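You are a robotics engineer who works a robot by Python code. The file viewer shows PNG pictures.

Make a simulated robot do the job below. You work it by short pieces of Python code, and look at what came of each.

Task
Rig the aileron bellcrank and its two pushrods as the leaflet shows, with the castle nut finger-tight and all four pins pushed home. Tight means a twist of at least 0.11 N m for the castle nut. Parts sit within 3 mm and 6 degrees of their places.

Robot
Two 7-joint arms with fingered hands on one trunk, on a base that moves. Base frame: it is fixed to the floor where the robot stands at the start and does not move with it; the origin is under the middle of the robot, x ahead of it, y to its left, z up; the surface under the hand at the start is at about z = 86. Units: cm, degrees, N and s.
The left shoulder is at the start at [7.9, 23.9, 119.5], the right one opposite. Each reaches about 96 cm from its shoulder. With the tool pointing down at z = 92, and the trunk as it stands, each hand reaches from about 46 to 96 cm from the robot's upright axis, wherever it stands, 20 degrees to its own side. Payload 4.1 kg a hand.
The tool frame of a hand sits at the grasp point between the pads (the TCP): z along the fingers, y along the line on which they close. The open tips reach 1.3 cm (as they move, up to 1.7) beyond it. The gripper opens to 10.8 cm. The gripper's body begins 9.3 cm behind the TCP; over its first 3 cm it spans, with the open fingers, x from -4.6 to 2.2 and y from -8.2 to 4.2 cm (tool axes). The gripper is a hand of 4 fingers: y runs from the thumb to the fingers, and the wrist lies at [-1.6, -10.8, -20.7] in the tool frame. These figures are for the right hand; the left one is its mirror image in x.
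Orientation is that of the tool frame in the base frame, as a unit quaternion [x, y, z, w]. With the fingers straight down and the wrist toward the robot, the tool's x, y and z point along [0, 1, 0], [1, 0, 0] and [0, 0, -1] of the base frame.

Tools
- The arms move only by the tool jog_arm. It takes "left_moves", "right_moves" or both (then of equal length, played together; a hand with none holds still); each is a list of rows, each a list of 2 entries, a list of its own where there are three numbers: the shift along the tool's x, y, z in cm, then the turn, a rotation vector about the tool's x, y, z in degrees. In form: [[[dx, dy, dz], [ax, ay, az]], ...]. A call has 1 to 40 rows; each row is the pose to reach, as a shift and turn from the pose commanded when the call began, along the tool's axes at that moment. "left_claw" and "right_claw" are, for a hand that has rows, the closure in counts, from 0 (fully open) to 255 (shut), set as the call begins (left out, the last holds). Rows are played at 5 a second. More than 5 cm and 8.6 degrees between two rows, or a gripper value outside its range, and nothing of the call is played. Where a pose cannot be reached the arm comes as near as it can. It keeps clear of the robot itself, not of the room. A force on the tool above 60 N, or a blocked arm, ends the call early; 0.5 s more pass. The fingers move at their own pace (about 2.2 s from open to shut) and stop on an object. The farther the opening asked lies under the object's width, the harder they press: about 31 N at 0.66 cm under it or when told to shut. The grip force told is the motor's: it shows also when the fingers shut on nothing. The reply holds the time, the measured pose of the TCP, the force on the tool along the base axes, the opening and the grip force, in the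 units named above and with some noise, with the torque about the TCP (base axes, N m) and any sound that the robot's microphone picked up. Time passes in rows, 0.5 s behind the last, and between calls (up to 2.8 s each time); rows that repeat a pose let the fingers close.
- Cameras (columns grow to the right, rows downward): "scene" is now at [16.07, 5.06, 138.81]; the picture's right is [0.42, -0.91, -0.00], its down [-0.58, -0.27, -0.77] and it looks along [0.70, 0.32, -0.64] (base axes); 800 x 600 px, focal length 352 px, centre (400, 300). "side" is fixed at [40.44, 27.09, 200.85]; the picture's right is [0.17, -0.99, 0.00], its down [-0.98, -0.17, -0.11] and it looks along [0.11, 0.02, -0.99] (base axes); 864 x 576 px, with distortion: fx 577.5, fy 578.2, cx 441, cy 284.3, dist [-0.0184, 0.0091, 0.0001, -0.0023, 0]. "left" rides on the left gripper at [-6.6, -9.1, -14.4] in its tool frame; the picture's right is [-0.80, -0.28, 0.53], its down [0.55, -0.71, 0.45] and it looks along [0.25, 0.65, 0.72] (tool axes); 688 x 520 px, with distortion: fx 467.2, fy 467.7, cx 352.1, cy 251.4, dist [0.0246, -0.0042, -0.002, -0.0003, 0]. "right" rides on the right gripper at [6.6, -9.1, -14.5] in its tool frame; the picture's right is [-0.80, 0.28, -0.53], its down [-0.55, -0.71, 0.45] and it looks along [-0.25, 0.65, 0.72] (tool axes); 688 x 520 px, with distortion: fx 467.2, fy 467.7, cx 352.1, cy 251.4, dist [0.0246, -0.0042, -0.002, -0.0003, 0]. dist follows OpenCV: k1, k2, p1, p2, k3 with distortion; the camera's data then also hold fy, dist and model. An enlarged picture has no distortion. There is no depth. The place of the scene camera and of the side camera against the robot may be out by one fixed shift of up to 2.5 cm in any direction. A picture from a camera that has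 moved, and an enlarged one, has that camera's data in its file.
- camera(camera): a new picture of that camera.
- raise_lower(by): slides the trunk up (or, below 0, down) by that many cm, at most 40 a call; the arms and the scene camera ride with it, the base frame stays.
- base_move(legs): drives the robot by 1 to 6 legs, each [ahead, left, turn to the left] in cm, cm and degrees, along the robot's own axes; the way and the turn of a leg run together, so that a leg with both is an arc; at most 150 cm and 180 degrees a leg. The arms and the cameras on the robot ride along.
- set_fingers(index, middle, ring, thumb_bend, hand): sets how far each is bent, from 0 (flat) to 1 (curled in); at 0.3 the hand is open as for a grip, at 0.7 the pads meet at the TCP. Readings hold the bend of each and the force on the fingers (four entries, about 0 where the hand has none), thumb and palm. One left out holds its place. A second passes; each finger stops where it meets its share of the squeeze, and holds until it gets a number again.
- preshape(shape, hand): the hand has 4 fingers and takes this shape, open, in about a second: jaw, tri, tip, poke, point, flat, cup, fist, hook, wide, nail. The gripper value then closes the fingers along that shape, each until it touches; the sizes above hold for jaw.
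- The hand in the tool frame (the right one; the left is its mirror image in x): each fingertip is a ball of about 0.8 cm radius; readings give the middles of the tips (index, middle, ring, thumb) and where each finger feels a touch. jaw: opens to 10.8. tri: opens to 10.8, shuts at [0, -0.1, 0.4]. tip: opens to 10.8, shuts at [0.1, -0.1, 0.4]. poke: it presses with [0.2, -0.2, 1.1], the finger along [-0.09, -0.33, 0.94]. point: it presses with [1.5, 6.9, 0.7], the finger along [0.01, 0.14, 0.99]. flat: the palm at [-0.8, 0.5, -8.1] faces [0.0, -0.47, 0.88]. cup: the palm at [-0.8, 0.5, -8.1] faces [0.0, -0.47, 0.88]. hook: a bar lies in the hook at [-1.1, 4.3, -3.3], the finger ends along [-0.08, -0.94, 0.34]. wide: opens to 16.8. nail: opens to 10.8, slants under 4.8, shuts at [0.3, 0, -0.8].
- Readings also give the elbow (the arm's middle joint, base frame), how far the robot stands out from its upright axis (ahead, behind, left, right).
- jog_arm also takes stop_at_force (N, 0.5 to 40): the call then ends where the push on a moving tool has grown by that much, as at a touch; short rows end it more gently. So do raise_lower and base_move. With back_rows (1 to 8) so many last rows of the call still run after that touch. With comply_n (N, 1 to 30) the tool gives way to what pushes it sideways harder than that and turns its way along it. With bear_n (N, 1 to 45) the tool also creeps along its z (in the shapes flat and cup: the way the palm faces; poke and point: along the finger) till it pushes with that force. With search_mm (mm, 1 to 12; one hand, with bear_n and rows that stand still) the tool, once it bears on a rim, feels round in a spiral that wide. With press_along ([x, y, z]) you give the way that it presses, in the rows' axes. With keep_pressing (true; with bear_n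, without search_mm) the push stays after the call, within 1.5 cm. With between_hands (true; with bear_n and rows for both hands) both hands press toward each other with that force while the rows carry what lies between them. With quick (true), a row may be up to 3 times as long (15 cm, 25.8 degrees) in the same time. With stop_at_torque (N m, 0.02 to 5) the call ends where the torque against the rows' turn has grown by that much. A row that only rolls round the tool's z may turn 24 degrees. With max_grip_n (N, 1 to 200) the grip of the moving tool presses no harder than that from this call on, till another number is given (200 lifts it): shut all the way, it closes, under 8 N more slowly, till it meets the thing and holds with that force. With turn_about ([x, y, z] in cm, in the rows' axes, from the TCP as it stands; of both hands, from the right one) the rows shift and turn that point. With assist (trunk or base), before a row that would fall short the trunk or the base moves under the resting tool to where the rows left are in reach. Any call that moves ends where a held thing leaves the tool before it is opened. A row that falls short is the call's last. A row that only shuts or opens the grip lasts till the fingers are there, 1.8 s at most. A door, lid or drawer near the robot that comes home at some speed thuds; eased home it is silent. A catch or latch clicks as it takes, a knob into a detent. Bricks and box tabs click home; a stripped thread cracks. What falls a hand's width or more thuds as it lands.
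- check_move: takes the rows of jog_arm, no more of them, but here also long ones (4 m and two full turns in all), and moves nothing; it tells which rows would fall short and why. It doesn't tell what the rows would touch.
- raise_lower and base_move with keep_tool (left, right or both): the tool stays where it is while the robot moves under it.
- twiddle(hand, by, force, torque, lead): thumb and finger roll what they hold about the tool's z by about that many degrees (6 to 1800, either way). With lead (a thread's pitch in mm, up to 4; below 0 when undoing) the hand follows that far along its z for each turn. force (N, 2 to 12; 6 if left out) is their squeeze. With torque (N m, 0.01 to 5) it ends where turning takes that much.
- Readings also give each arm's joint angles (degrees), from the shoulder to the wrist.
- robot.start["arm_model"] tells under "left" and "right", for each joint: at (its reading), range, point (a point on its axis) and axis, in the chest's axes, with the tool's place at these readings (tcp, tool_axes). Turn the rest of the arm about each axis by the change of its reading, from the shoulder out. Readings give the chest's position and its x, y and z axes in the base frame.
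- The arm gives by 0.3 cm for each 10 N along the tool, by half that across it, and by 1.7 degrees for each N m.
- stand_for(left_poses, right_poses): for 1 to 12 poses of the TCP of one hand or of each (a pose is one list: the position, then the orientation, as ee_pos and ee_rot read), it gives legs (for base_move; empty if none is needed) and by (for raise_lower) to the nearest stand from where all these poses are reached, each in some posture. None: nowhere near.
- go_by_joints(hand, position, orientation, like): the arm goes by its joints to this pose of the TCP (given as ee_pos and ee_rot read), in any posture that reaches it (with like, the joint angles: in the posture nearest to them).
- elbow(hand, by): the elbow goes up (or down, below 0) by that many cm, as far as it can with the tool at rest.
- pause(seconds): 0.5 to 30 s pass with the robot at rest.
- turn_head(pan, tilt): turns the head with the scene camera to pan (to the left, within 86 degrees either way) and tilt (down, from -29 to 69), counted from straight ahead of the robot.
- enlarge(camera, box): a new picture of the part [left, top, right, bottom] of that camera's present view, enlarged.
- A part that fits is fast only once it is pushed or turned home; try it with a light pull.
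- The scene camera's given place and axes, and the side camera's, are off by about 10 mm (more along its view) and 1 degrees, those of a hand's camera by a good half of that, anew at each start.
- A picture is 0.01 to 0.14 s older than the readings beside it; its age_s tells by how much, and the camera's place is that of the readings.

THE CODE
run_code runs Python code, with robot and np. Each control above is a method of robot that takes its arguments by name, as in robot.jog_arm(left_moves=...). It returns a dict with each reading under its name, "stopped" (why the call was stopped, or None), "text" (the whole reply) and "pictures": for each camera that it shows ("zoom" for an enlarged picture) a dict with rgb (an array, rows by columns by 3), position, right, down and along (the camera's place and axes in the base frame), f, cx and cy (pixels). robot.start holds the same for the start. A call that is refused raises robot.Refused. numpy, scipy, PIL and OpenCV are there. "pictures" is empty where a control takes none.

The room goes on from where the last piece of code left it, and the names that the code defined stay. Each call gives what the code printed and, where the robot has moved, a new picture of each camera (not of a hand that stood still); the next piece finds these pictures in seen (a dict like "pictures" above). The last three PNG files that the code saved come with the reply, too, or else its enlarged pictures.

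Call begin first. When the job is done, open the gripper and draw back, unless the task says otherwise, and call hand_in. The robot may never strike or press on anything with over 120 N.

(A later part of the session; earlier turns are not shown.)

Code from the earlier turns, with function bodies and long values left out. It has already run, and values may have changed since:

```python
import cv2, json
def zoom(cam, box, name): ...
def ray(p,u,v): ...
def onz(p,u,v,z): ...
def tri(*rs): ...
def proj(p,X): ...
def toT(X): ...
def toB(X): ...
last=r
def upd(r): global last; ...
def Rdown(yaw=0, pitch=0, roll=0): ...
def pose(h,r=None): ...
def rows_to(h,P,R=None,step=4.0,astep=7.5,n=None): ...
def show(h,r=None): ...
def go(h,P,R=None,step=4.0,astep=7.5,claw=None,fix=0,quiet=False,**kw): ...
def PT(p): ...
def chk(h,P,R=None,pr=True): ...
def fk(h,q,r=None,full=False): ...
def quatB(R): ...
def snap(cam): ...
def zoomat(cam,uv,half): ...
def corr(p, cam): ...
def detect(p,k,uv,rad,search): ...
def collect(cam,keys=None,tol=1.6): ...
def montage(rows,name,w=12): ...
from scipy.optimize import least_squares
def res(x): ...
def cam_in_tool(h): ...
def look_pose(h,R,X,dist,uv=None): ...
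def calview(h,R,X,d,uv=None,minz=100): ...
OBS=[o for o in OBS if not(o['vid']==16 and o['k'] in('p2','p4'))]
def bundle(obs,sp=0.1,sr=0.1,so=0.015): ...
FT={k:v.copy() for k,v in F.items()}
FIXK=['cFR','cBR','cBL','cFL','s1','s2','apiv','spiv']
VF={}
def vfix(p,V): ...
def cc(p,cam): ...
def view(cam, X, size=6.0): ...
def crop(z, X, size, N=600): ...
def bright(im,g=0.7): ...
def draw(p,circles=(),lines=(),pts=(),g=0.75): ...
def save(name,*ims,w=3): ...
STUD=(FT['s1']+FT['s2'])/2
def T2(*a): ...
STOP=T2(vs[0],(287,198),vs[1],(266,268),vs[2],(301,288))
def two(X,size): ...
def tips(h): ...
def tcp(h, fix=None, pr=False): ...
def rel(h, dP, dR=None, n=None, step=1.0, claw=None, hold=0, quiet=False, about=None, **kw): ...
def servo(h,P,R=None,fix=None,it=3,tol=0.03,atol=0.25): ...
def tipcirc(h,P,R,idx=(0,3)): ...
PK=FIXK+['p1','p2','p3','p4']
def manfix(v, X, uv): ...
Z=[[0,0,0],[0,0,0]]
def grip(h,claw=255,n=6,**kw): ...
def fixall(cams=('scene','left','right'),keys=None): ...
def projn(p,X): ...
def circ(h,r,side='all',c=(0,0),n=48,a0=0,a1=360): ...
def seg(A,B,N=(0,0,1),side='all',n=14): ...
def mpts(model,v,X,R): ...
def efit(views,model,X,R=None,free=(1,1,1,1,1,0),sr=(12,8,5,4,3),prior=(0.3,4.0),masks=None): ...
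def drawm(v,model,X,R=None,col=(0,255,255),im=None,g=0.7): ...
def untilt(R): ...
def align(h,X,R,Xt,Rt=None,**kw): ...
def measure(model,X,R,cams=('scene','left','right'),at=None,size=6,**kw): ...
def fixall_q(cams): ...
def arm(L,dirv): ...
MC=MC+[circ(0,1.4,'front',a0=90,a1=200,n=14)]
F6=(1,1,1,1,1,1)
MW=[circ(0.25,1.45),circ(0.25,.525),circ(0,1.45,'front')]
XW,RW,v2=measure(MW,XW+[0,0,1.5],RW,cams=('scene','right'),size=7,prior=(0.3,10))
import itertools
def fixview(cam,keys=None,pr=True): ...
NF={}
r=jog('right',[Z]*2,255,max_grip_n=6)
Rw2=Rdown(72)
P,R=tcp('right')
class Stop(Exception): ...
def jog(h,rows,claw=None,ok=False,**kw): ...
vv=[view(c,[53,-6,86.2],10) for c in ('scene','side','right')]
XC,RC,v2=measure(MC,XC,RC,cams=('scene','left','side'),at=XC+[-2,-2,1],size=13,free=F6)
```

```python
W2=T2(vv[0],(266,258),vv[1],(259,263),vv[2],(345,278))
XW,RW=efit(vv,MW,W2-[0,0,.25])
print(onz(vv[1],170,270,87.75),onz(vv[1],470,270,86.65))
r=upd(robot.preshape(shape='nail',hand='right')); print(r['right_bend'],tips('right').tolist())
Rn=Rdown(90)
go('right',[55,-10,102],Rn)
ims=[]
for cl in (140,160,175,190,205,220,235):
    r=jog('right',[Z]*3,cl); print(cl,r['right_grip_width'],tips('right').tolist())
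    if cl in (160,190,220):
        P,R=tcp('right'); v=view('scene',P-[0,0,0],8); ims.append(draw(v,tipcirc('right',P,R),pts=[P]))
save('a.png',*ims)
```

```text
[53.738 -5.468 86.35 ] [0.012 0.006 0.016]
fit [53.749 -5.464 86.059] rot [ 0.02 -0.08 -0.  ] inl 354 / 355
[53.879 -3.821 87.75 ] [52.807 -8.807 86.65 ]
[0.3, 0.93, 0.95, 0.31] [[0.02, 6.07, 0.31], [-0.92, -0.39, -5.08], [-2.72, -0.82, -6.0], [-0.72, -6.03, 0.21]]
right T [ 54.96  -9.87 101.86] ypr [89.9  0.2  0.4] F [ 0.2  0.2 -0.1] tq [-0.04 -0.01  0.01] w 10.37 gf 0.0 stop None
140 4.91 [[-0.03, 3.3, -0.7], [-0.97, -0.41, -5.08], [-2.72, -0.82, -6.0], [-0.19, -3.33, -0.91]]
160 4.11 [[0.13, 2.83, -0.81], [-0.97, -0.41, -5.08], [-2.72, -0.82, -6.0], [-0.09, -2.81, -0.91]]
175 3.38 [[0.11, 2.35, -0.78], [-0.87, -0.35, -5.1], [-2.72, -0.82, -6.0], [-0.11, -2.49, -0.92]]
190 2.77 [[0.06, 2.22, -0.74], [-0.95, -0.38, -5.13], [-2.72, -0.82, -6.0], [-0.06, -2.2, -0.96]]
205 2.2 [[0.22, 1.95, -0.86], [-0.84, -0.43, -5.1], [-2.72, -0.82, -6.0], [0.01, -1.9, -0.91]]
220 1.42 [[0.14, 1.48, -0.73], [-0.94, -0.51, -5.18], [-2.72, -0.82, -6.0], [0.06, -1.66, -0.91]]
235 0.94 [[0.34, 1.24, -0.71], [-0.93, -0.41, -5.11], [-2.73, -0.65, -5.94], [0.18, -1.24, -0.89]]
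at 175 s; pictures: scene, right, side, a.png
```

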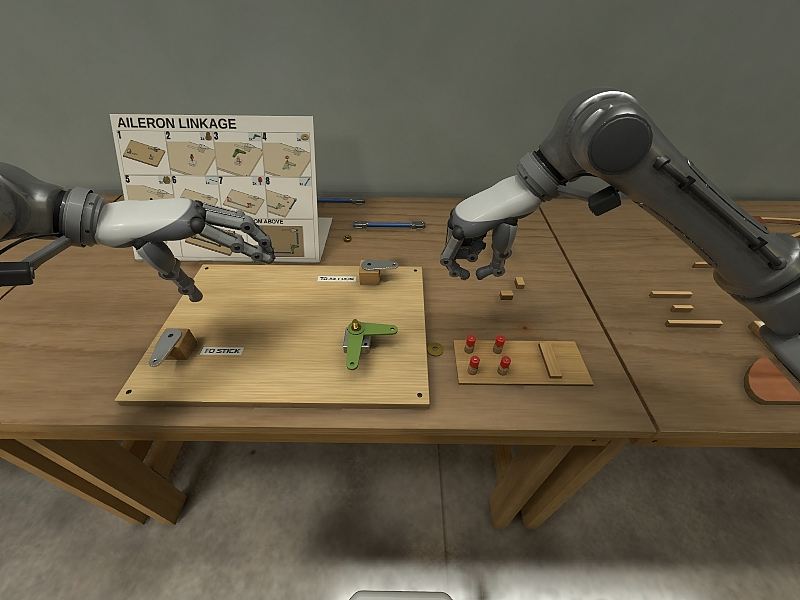

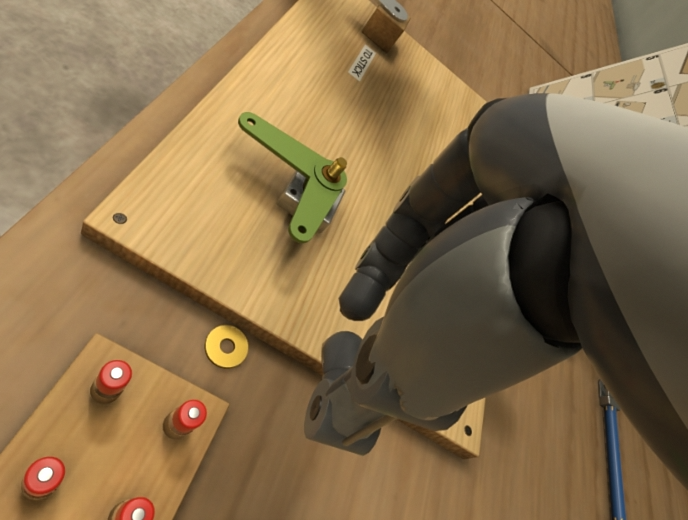

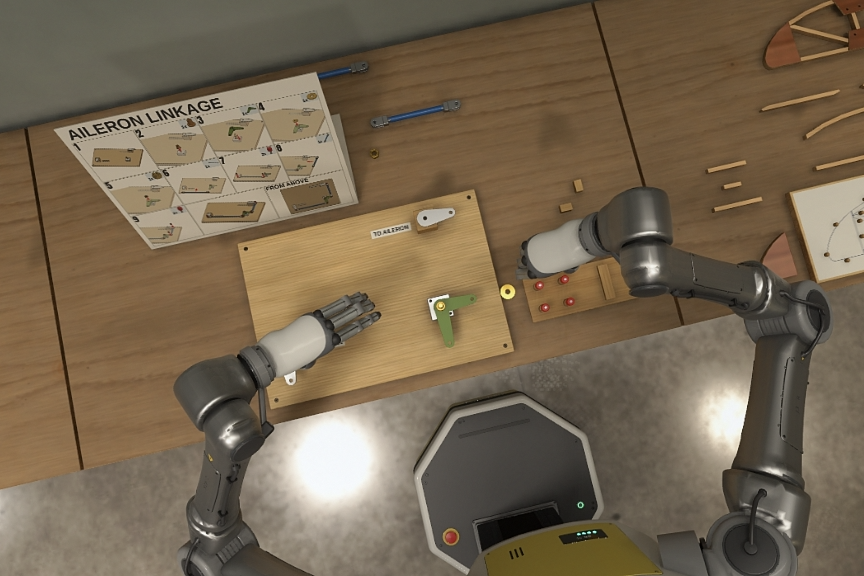

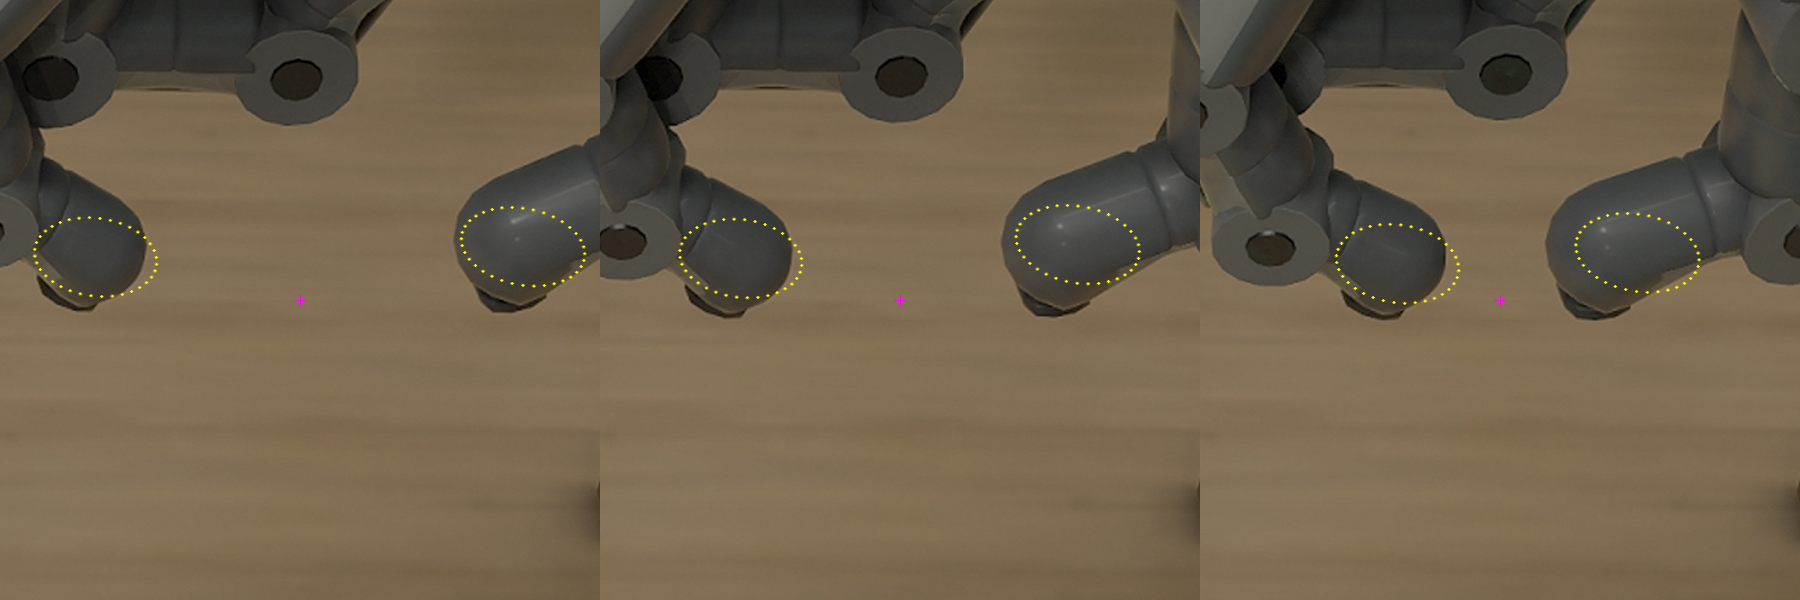

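```python
Rn=Rdown(0)
r=jog('right',[Z]*3,163)
print(chk('right',[XW[0],XW[1],86.2],Rn,False)['text'][:100])
go('right',[XW[0],XW[1],97],Rn)
go('right',[XW[0],XW[1],89.5],Rn,step=1.5)
def objfix(cam,model,X,R=None,size=7,at=None):
    # correct the hand camera's place so that a known still object lies where it is
    fixview(cam,PK,False); v=view(cam,X if at is None else at,size)
    Xr,_=efit([v],model,X,R,free=(1,1,0,0,0,0),sr=(25,15,8,5,3),prior=(1,4))
    VF[cam][0][:3]-=Xr-X
    return v,Xr
v,Xr=objfix('right',MW,XW)
P,R=tcp('right'); print(P,Xr-XW,tips('right')[[0,3]])
save('a.png',drawm(v,MW,Xr),draw(view('right',P,10),tipcirc('right',P,R)))
```

```text
every row is in reach
right fingertips at the last pose, as now bent (base frame): [[53.8, 17.6, 86.
right T [53.65 -5.33 96.82] ypr [-0.2 -0.   0.6] F [-0.6 -0.5 -0.6] tq [-0.03  0.03  0.02] w 3.79 gf 0.1 stop None
right T [53.78 -5.79 89.38] ypr [ 0.2  0.2 -0.3] F [-0.8  0.8  0.7] tq [ 0.05 -0.02 -0.01] w 3.81 gf 0.0 stop None
fit [53.754 -5.469 86.059] rot [0. 0. 0.] inl 107 / 116
[53.719 -5.821 89.409] [ 0.005 -0.005  0.   ] [[ 0.1   2.7  -0.67]
 [-0.14 -2.79 -0.95]]
at 180 s; pictures: scene, right, side, a.png
```

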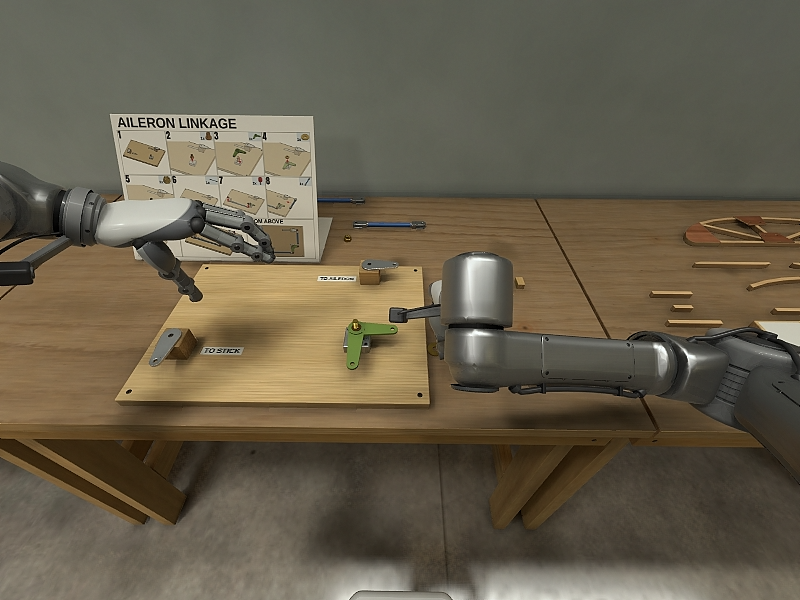

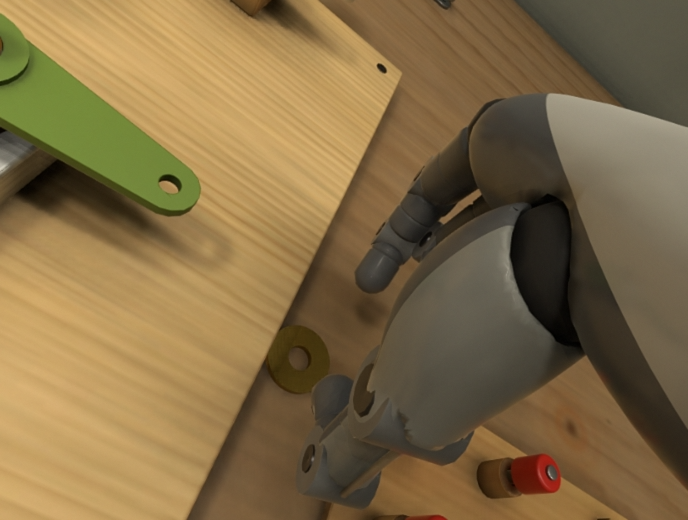

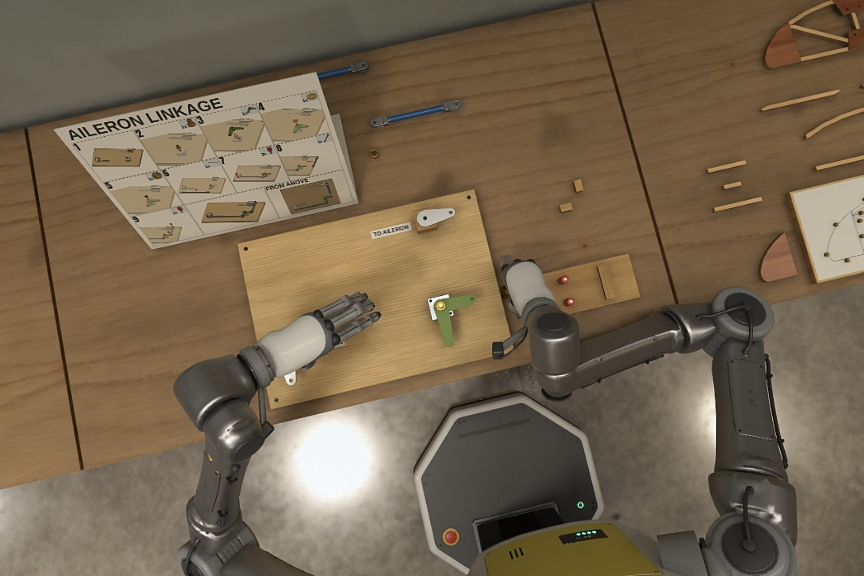

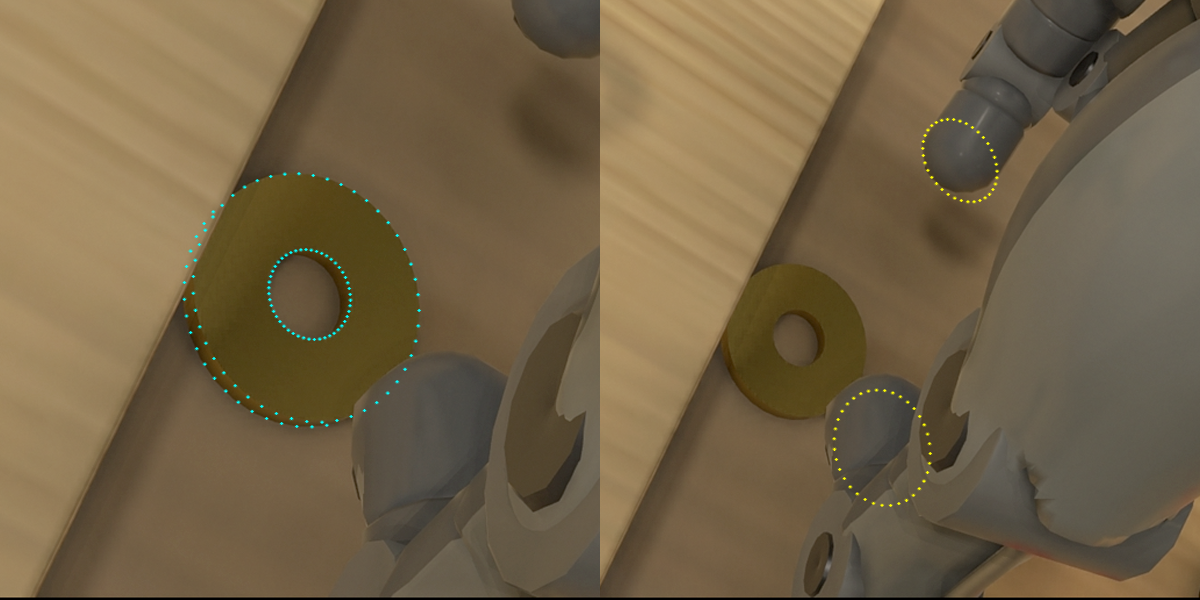

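```python
tg=np.r_[XW[0]-0.05,XW[1]-0.03,86.65]
rel('right',np.r_[(tg-P)[:2],-1],hold=1)
rel('right',[0,0,tg[2]-P[2]+1],step=0.3,stop_at_force=3,hold=1)
v,Xr=objfix('right',MW,XW)
P,R=tcp('right'); print(P,tg,Xr-XW,tips('right')[[0,3]])
fixview('left',None,False)
save('a.png',drawm(v,MW,Xr),draw(view('right',P,10),tipcirc('right',P,R)),draw(view('left',P,10),tipcirc('right',P,R)))
```

```text
right T [53.75 -5.47 88.73] ypr [ 0.3  0.1 -0.2] F [-0.1  0.3  0.5] tq [-0.02  0.01  0.01] w 3.81 gf 0.0 stop None
right T [53.76 -5.39 86.74] ypr [ 0.2  0.1 -0.2] F [-0.3 -0.3  0. ] tq [0.   0.03 0.  ] w 3.81 gf 0.0 stop None
fit [53.752 -5.469 86.059] rot [0. 0. 0.] inl 89 / 94
[53.745 -5.383 86.871] [53.699 -5.494 86.65 ] [ 0.003 -0.005  0.   ] [[ 0.1   2.7  -0.67]
 [-0.14 -2.79 -0.95]]
at 183 s; pictures: scene, right, side, a.png
```

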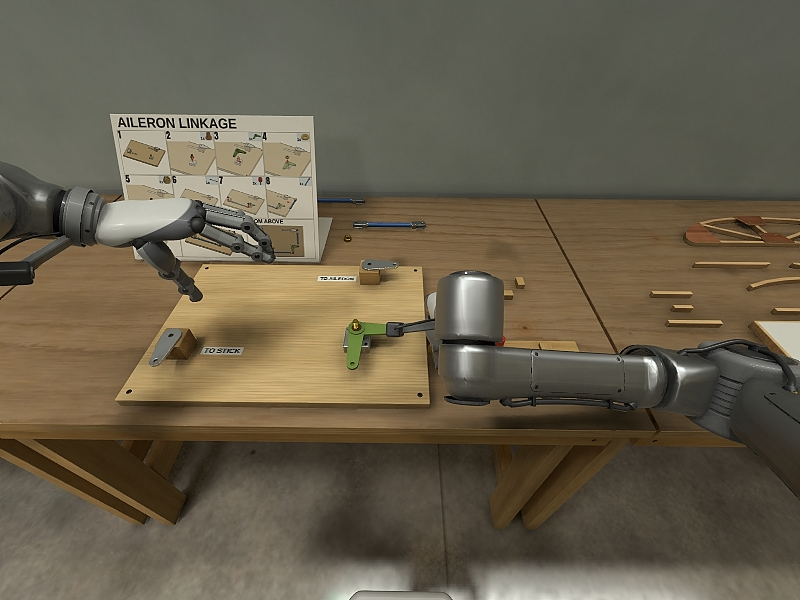

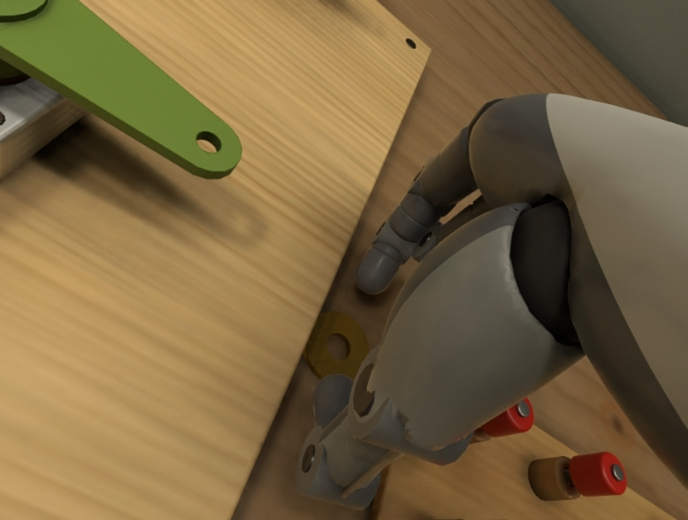

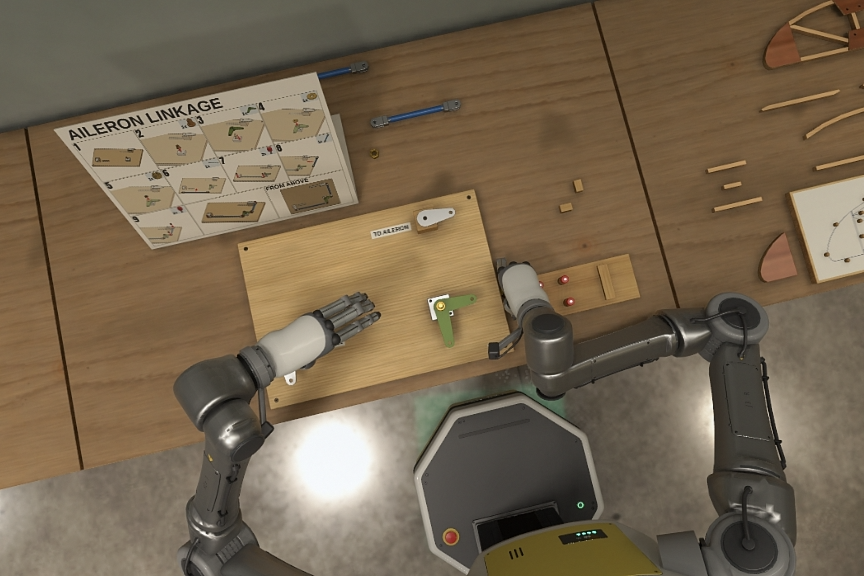

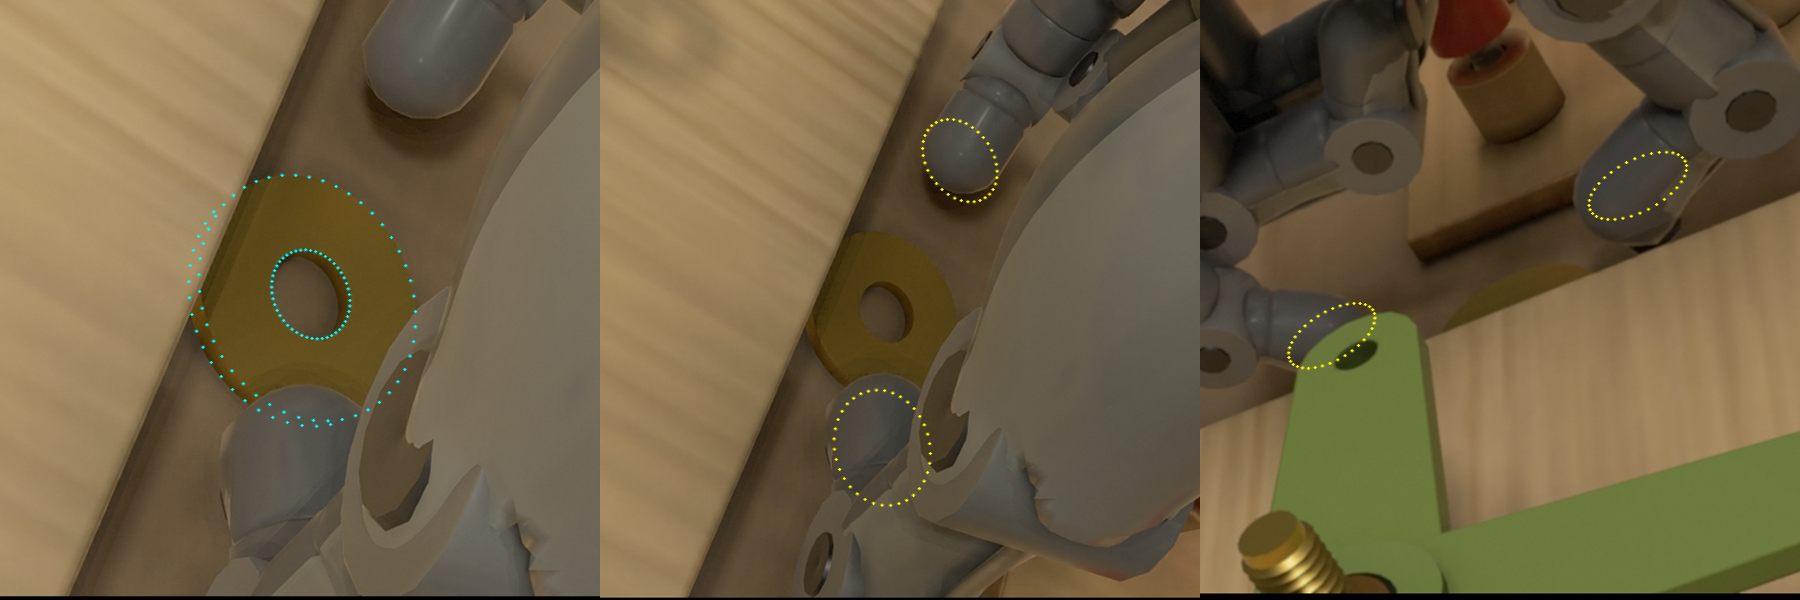

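```python
rel('right',[0,-0.08,-0.25],hold=1,stop_at_force=3)
r=jog('right',[Z]*8,bear_n=3); show('right'); print(tips('right')[[0,3]],r['right_finger forces'])
r=jog('right',[Z]*8,255,bear_n=3,max_grip_n=5); show('right'); print(tips('right')[[0,3]],r['right_finger forces'])
v0=view('right',XW,7)
r=rel('right',[0,0,0.8],step=0.8,hold=1); print(tips('right')[[0,3]],r['right_finger forces'])
v1=view('right',XW+[0,0,.8],7)
r=upd(robot.pause(seconds=3)); show('right')
v2=view('right',XW+[0,0,.8],7)
save('a.png',v0,v1,v2)
```

```text
right T [53.95 -5.43 86.51] ypr [ 0.2  0.1 -0.2] F [-0.1  0.  -1. ] tq [0.01 0.01 0.01] w 3.81 gf 0.0 stop None
right T [53.88 -5.35 86.09] ypr [ 0.2 -0.1 -0.2] F [0.1 0.2 1.4] tq [ 0.02 -0.05 -0.01] w 3.89 gf 0.1 stop None
[[ 0.07  2.64 -0.84]
 [-0.14 -2.79 -0.95]] [2.3, 0.0, 0.0, 0.0, 0.1, 0.0]
right T [53.86 -5.35 86.1 ] ypr [ 0.2  0.  -0.2] F [ 0.3 -0.2  2.9] tq [ 0.   -0.04  0.  ] w 2.19 gf 5.6 stop None
[[ 0.27  1.9  -0.84]
 [ 0.13 -1.9  -0.9 ]] [6.3, 0.0, 0.1, 0.1, 4.3, 0.0]
right T [53.78 -5.43 86.72] ypr [ 0.3  0.3 -0. ] F [-0.1  0.2 -0.3] tq [-0.04 -0.   -0.01] w 2.13 gf 5.2 stop None
[[ 0.13  1.98 -0.66]
 [ 0.09 -1.84 -0.89]] [4.2, 0.0, 0.1, 0.1, 3.7, 0.0]
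right T [53.81 -5.43 86.72] ypr [ 0.3  0.2 -0.1] F [-0.1 -0.1 -0. ] tq [ 0.02 -0.01 -0.03] w 2.13 gf 5.0 stop None
at 192 s; pictures: scene, right, side, a.png
```

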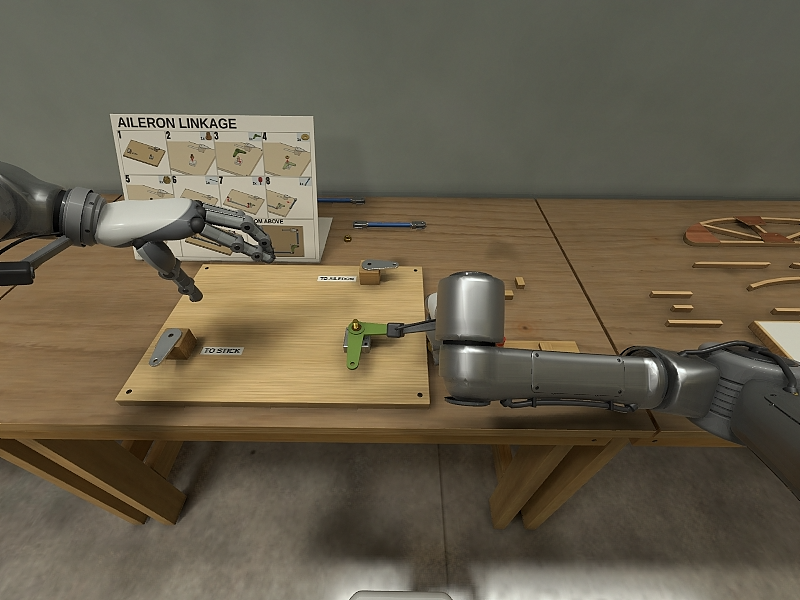

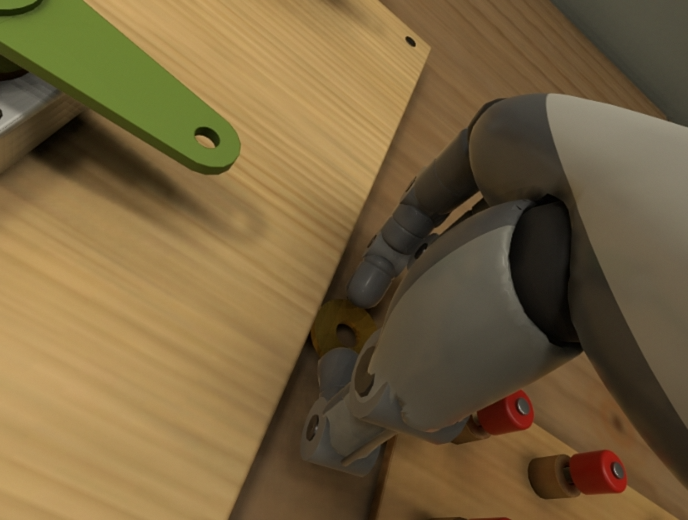

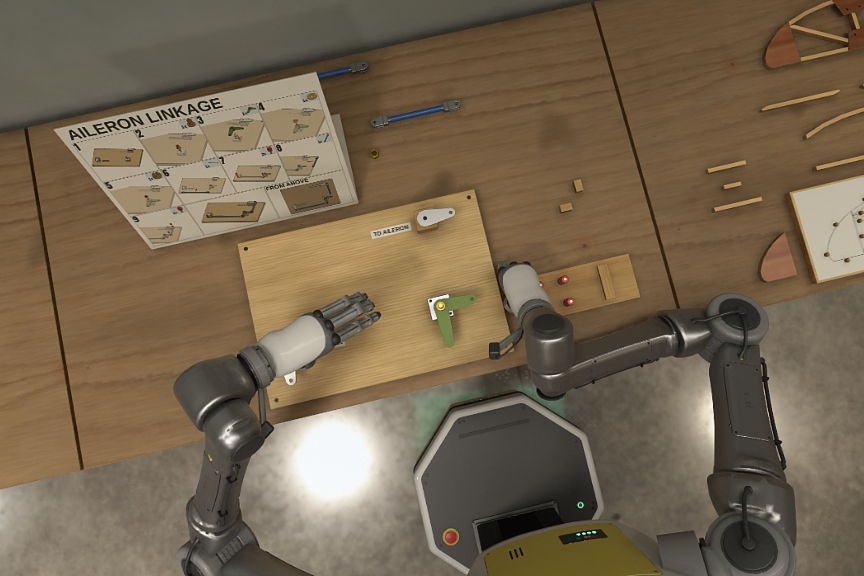

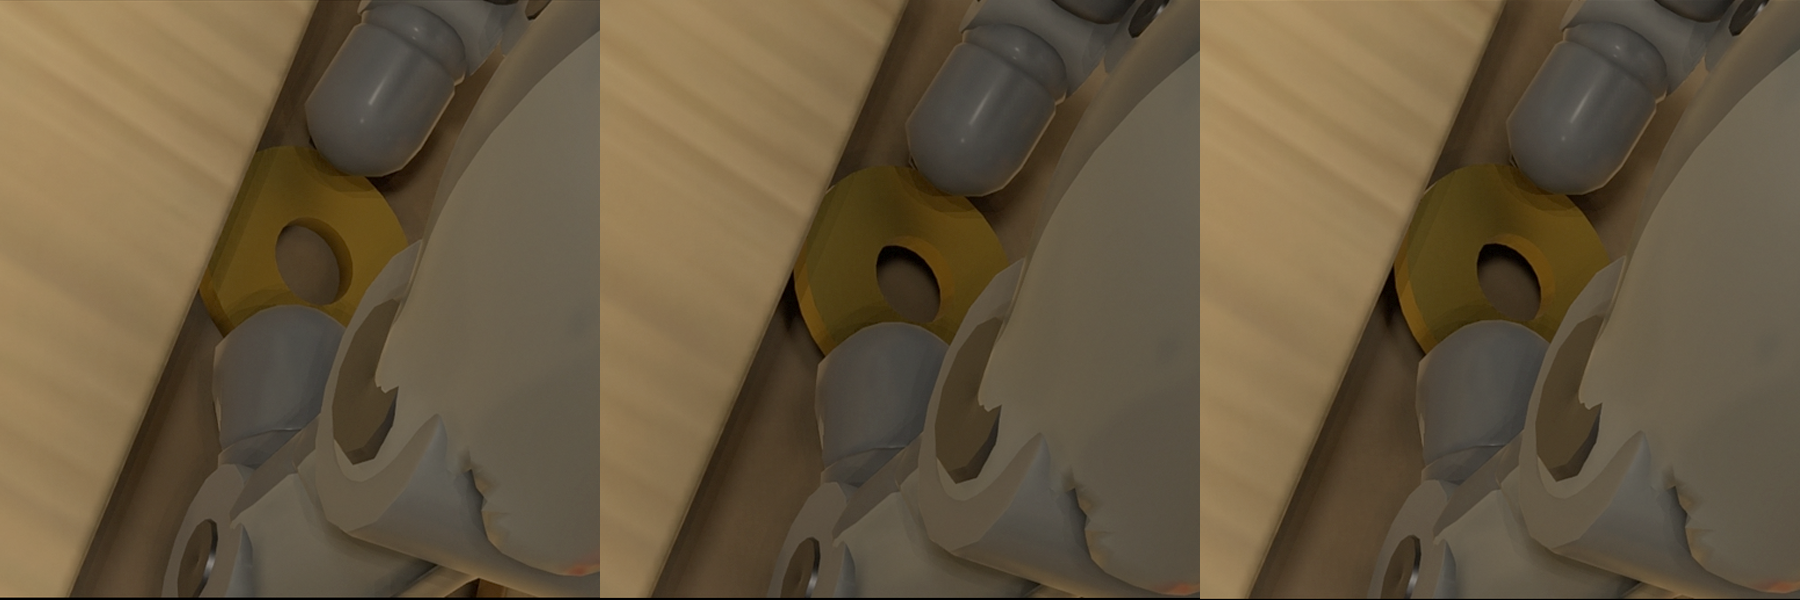

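```python
def inhand(h='right',box=(290,270,410,360)):
    p=robot.enlarge(camera=h,box=list(box))['pictures']['zoom']; return cv2.resize(bright(p['rgb'],.65),(600,453))
i0=inhand()
r=rel('right',[0,-0.3,2.0],step=0.5,hold=1); print(tips('right')[[0,3]],r['right_finger forces'])
i1=inhand()
r=rel('right',[0,0,0],[0,0,25],n=8,hold=1); print(tips('right')[[0,3]],r['right_finger forces'])
i2=inhand()
save('a.png',i0,i1,i2)
```

```text
right T [53.81 -5.79 88.85] ypr [ 0.3  0.2 -0.1] F [ 1.   0.6 -0.1] tq [-0.   -0.01 -0.02] w 1.98 gf 3.0 stop None
[[ 0.13  1.98 -0.66]
 [-0.05 -1.89 -0.77]] [2.8, 0.0, 0.1, 0.0, 2.5, 0.1]
right T [53.78 -5.66 88.74] ypr [25.4  0.2 -0.1] F [ 0.4 -0.2 -0.2] tq [-0.01 -0.02 -0.01] w 1.99 gf 3.4 stop None
[[ 0.13  1.98 -0.66]
 [ 0.   -1.79 -0.77]] [2.8, 0.1, 0.0, 0.0, 2.5, 0.0]
at 195 s; pictures: scene, right, side, a.png
```

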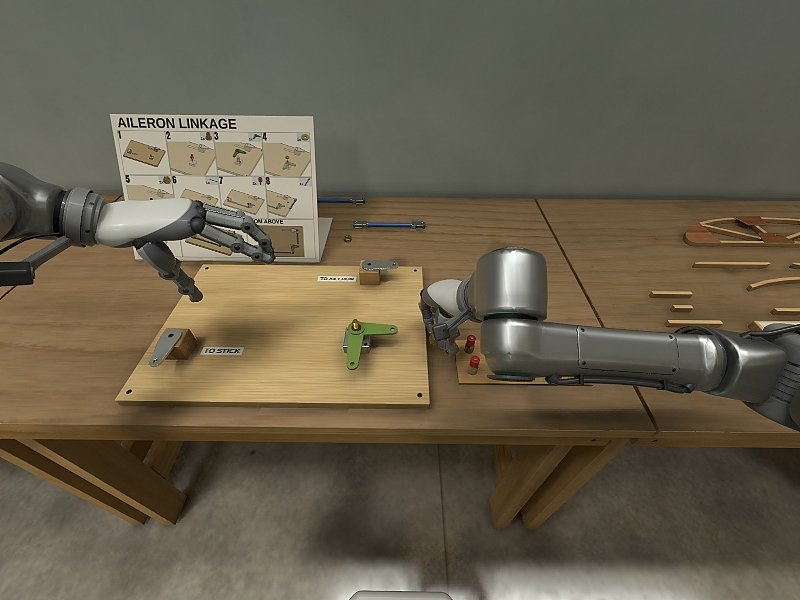

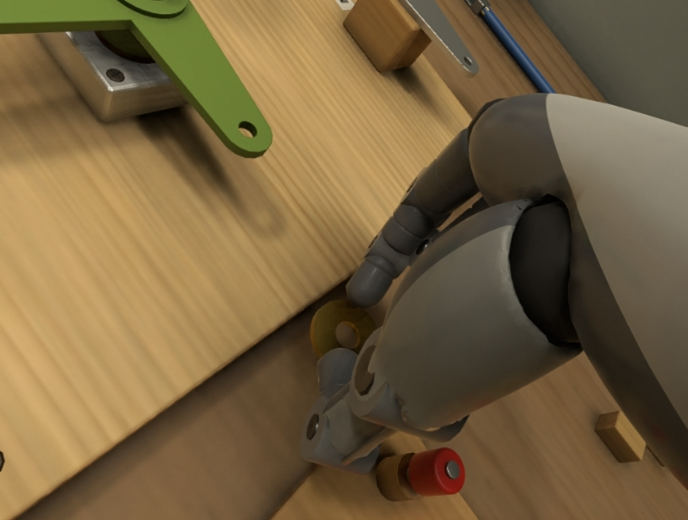

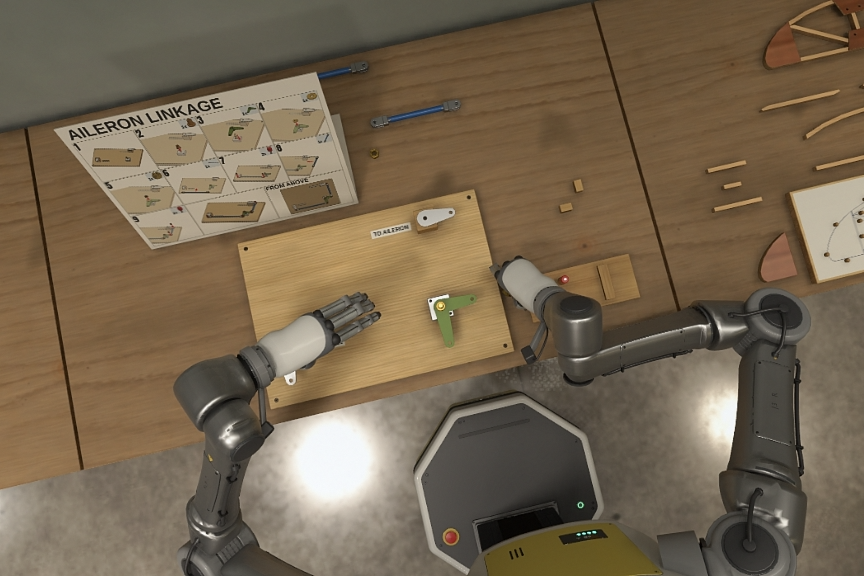

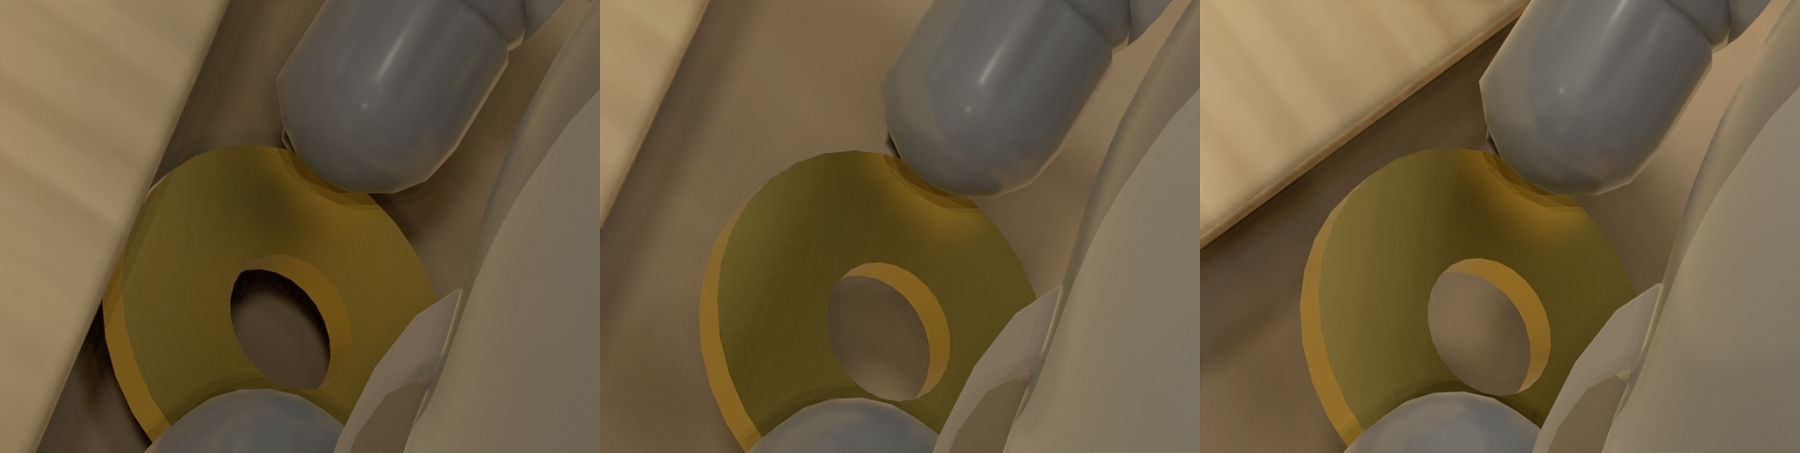

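```python
r=rel('right',[0,1.5,5.8],step=0.7,hold=0); print(tips('right')[[0,3]],r['right_finger forces'])
i0=inhand()
r=go('right',[STUD[0]-0.05,STUD[1]-0.1,94.6],Rdown(40),step=0.8); print(tips('right')[[0,3]],r['right_finger forces'])
i1=inhand()
fixall()
P,R=tcp('right'); print(P)
vv=[view(c,P-[0,0,.3],6) for c in ('scene','left','right')]
save('b.png',i0,i1)
save('a.png',*[drawm(v,MW,P-[0,0,.1]) for v in vv])
```

```text
right T [53.8  -4.44 94.7 ] ypr [25.3  0.3 -0.5] F [-0.  -0.1 -0.2] tq [0.02 0.02 0.  ] w 1.99 gf 3.4 stop None
[[ 0.13  1.98 -0.66]
 [ 0.   -1.79 -0.77]] [2.7, 0.0, 0.0, 0.1, 2.7, 0.1]
right T [53.74  8.3  94.48] ypr [40.  -0.2  0.1] F [-0.6  0.5 -0.1] tq [ 0.04 -0.02 -0.01] w 1.99 gf 3.2 stop None
[[ 0.13  1.98 -0.66]
 [ 0.   -1.79 -0.77]] [2.7, 0.0, 0.0, 0.0, 2.6, 0.0]
fix scene ['cFR', 'cBL', 's2', 'spiv'] of 4 [-0.003  0.025  0.018] [-0.012  0.005 -0.   ] chi 0.7
fix left ['cFR', 'cBR'] of 2 [ 0.039 -0.016  0.042] [-0.028  0.005  0.038] chi 0.8
fix right ['cBR'] of 1 [-0.027 -0.099  0.005] [-0.029  0.006 -0.045] chi 1.8
[53.633  8.273 94.45 ]
at 201 s; pictures: scene, right, side, b.png, a.png
```

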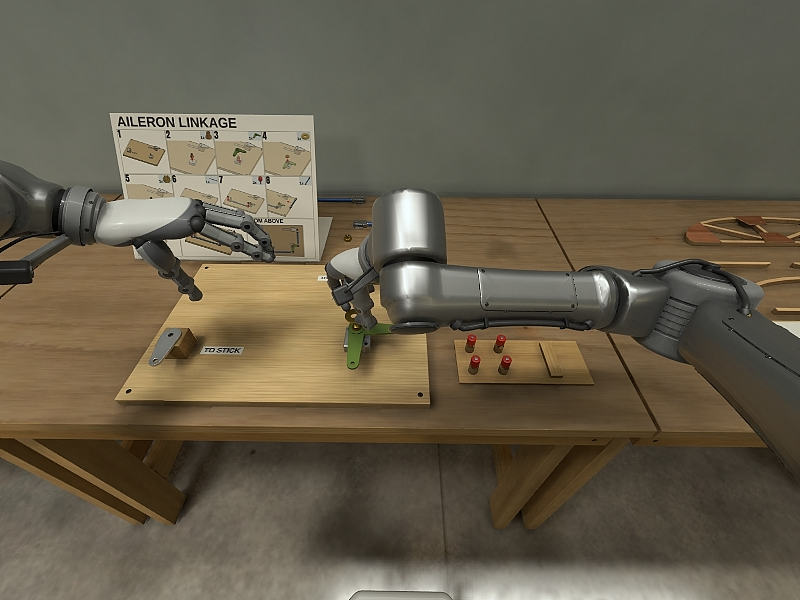

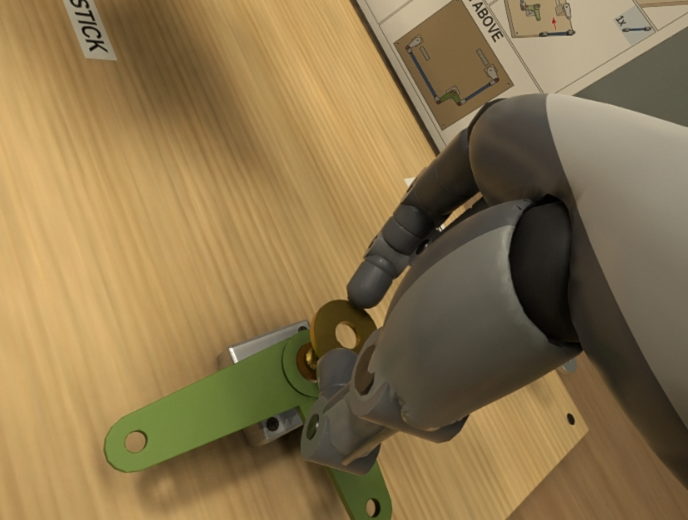

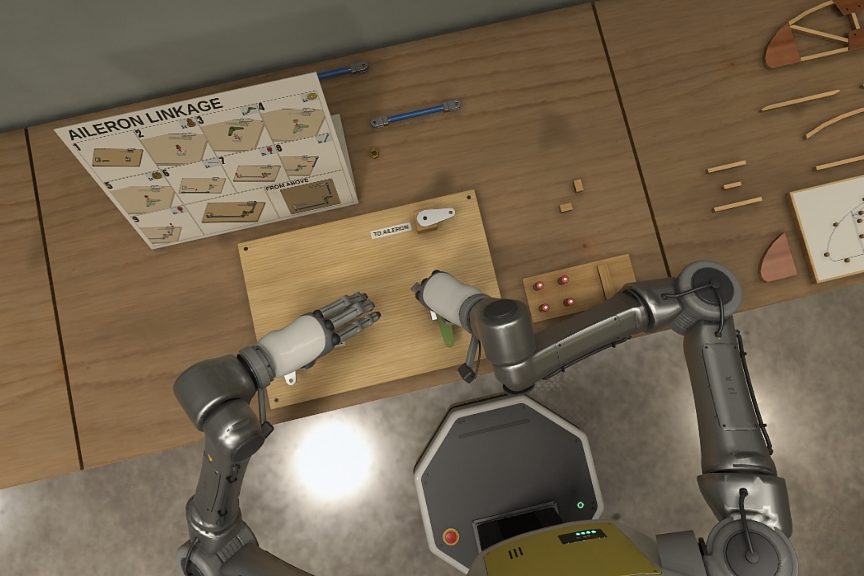

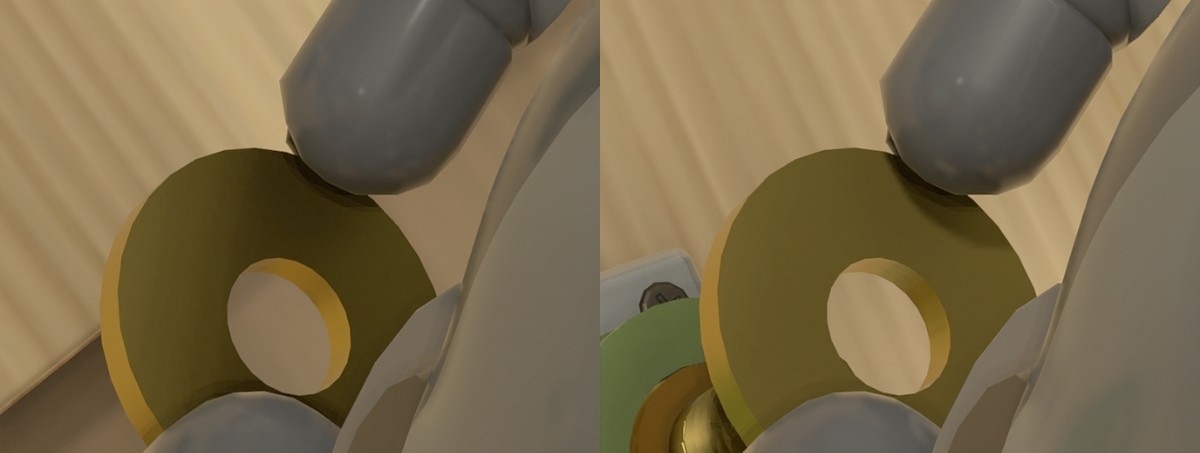

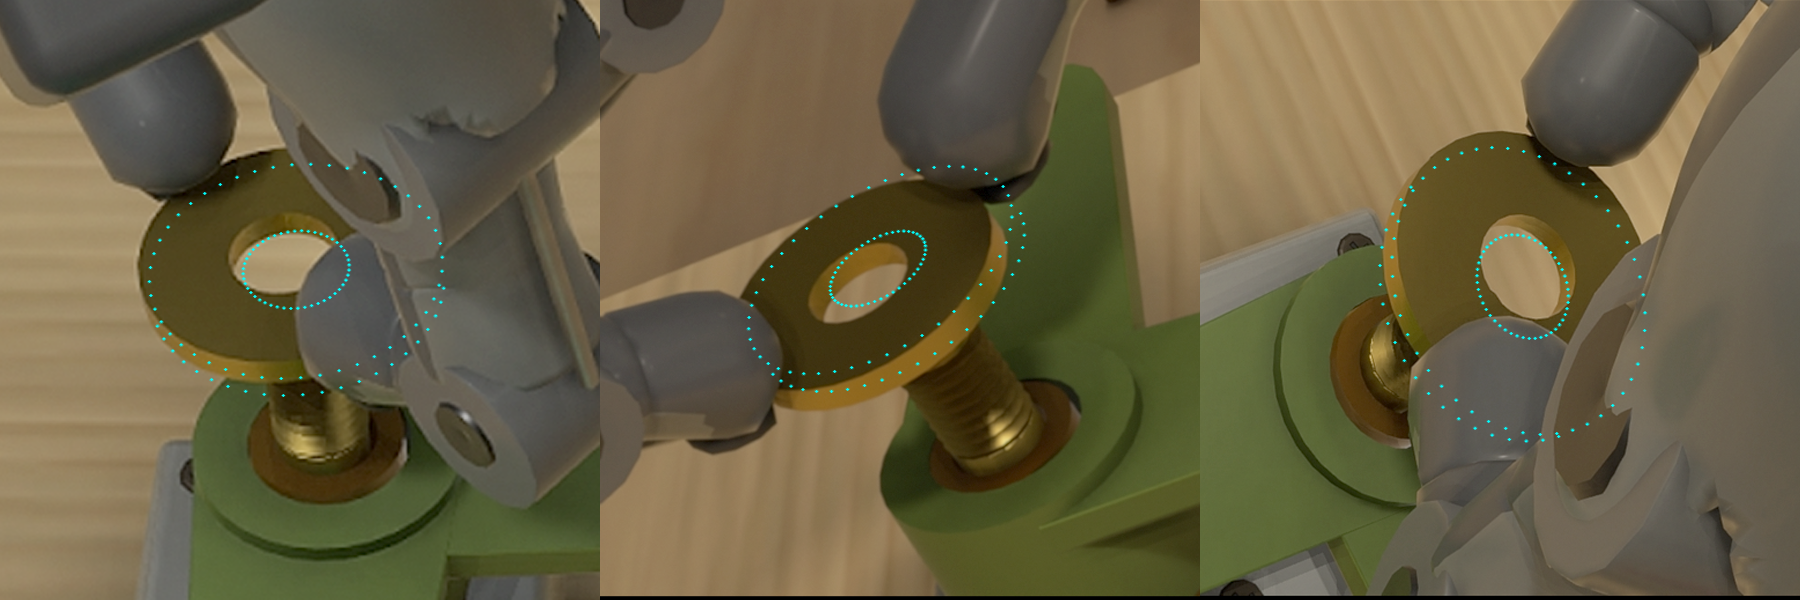

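```python
w_=T2(vv[0],(282,252),vv[1],(262,283),vv[2],(328,266))
XW,RW=efit(vv,MW,w_-[0,0,.25],prior=(.3,10)); print(XW-STOP)
for i in range(3):
    XW,RW=align('right',XW,RW,STOP+[0,0,0.3-0.08*i])
    XW,RW,vv=measure(MW,XW,RW,size=6); print(XW-STOP,last['right_finger forces'])
    if np.linalg.norm((XW-STOP)[:2])<0.05: break
save('a.png',*[drawm(v,MW,XW,RW) for v in vv])
```

```text
[53.799  8.435 94.621] [0.033 0.013 0.02 ]
fit [53.818  8.414 94.366] rot [-1.94 -0.9  -0.01] inl 172 / 281
[0.179 0.207 0.688]
right T [53.46  8.1  94.22] ypr [40.  -0.8  2.3] F [-0.7  0.3 -0.1] tq [ 0.04  0.01 -0.02] w 1.99 gf 3.5 stop None
fix right ['cBR'] of 1 [-0.02  -0.105  0.015] [-0.032 -0.001 -0.047] chi 2.0
fit [53.6    8.301 94.056] rot [ 0.5  -0.29 -0.01] inl 180 / 235
[-0.039  0.094  0.378] [2.7, 0.1, 0.0, 0.0, 2.6, 0.0]
right T [53.51  8.05 93.96] ypr [40.  -0.4  2. ] F [-0.1 -0.2 -0.5] tq [-0.01 -0.02 -0.02] w 1.99 gf 3.3 stop None
fix right ['cBR'] of 1 [-0.031 -0.032 -0.031] [-0.005  0.022 -0.017] chi 0.5
fit [53.737  8.16  93.911] rot [ 0.06 -0.35 -0.01] inl 189 / 270
[ 0.098 -0.047  0.233] [2.7, 0.0, 0.0, 0.0, 2.5, 0.1]
right T [53.46  8.13 93.95] ypr [40.   0.   2.1] F [-0.2 -0.5 -0.8] tq [-0.02 -0.    0.02] w 1.99 gf 2.8 stop None
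fix right ['cBR'] of 1 [ 0.001 -0.005  0.004] [-0.002 -0.002 -0.002] chi 0.0
fit [53.627  8.245 93.786] rot [-0.04  0.31 -0.01] inl 178 / 249
[-0.012  0.038  0.108] [2.7, 0.1, 0.0, 0.0, 2.5, 0.0]
at 203 s; pictures: scene, right, side, a.png
```

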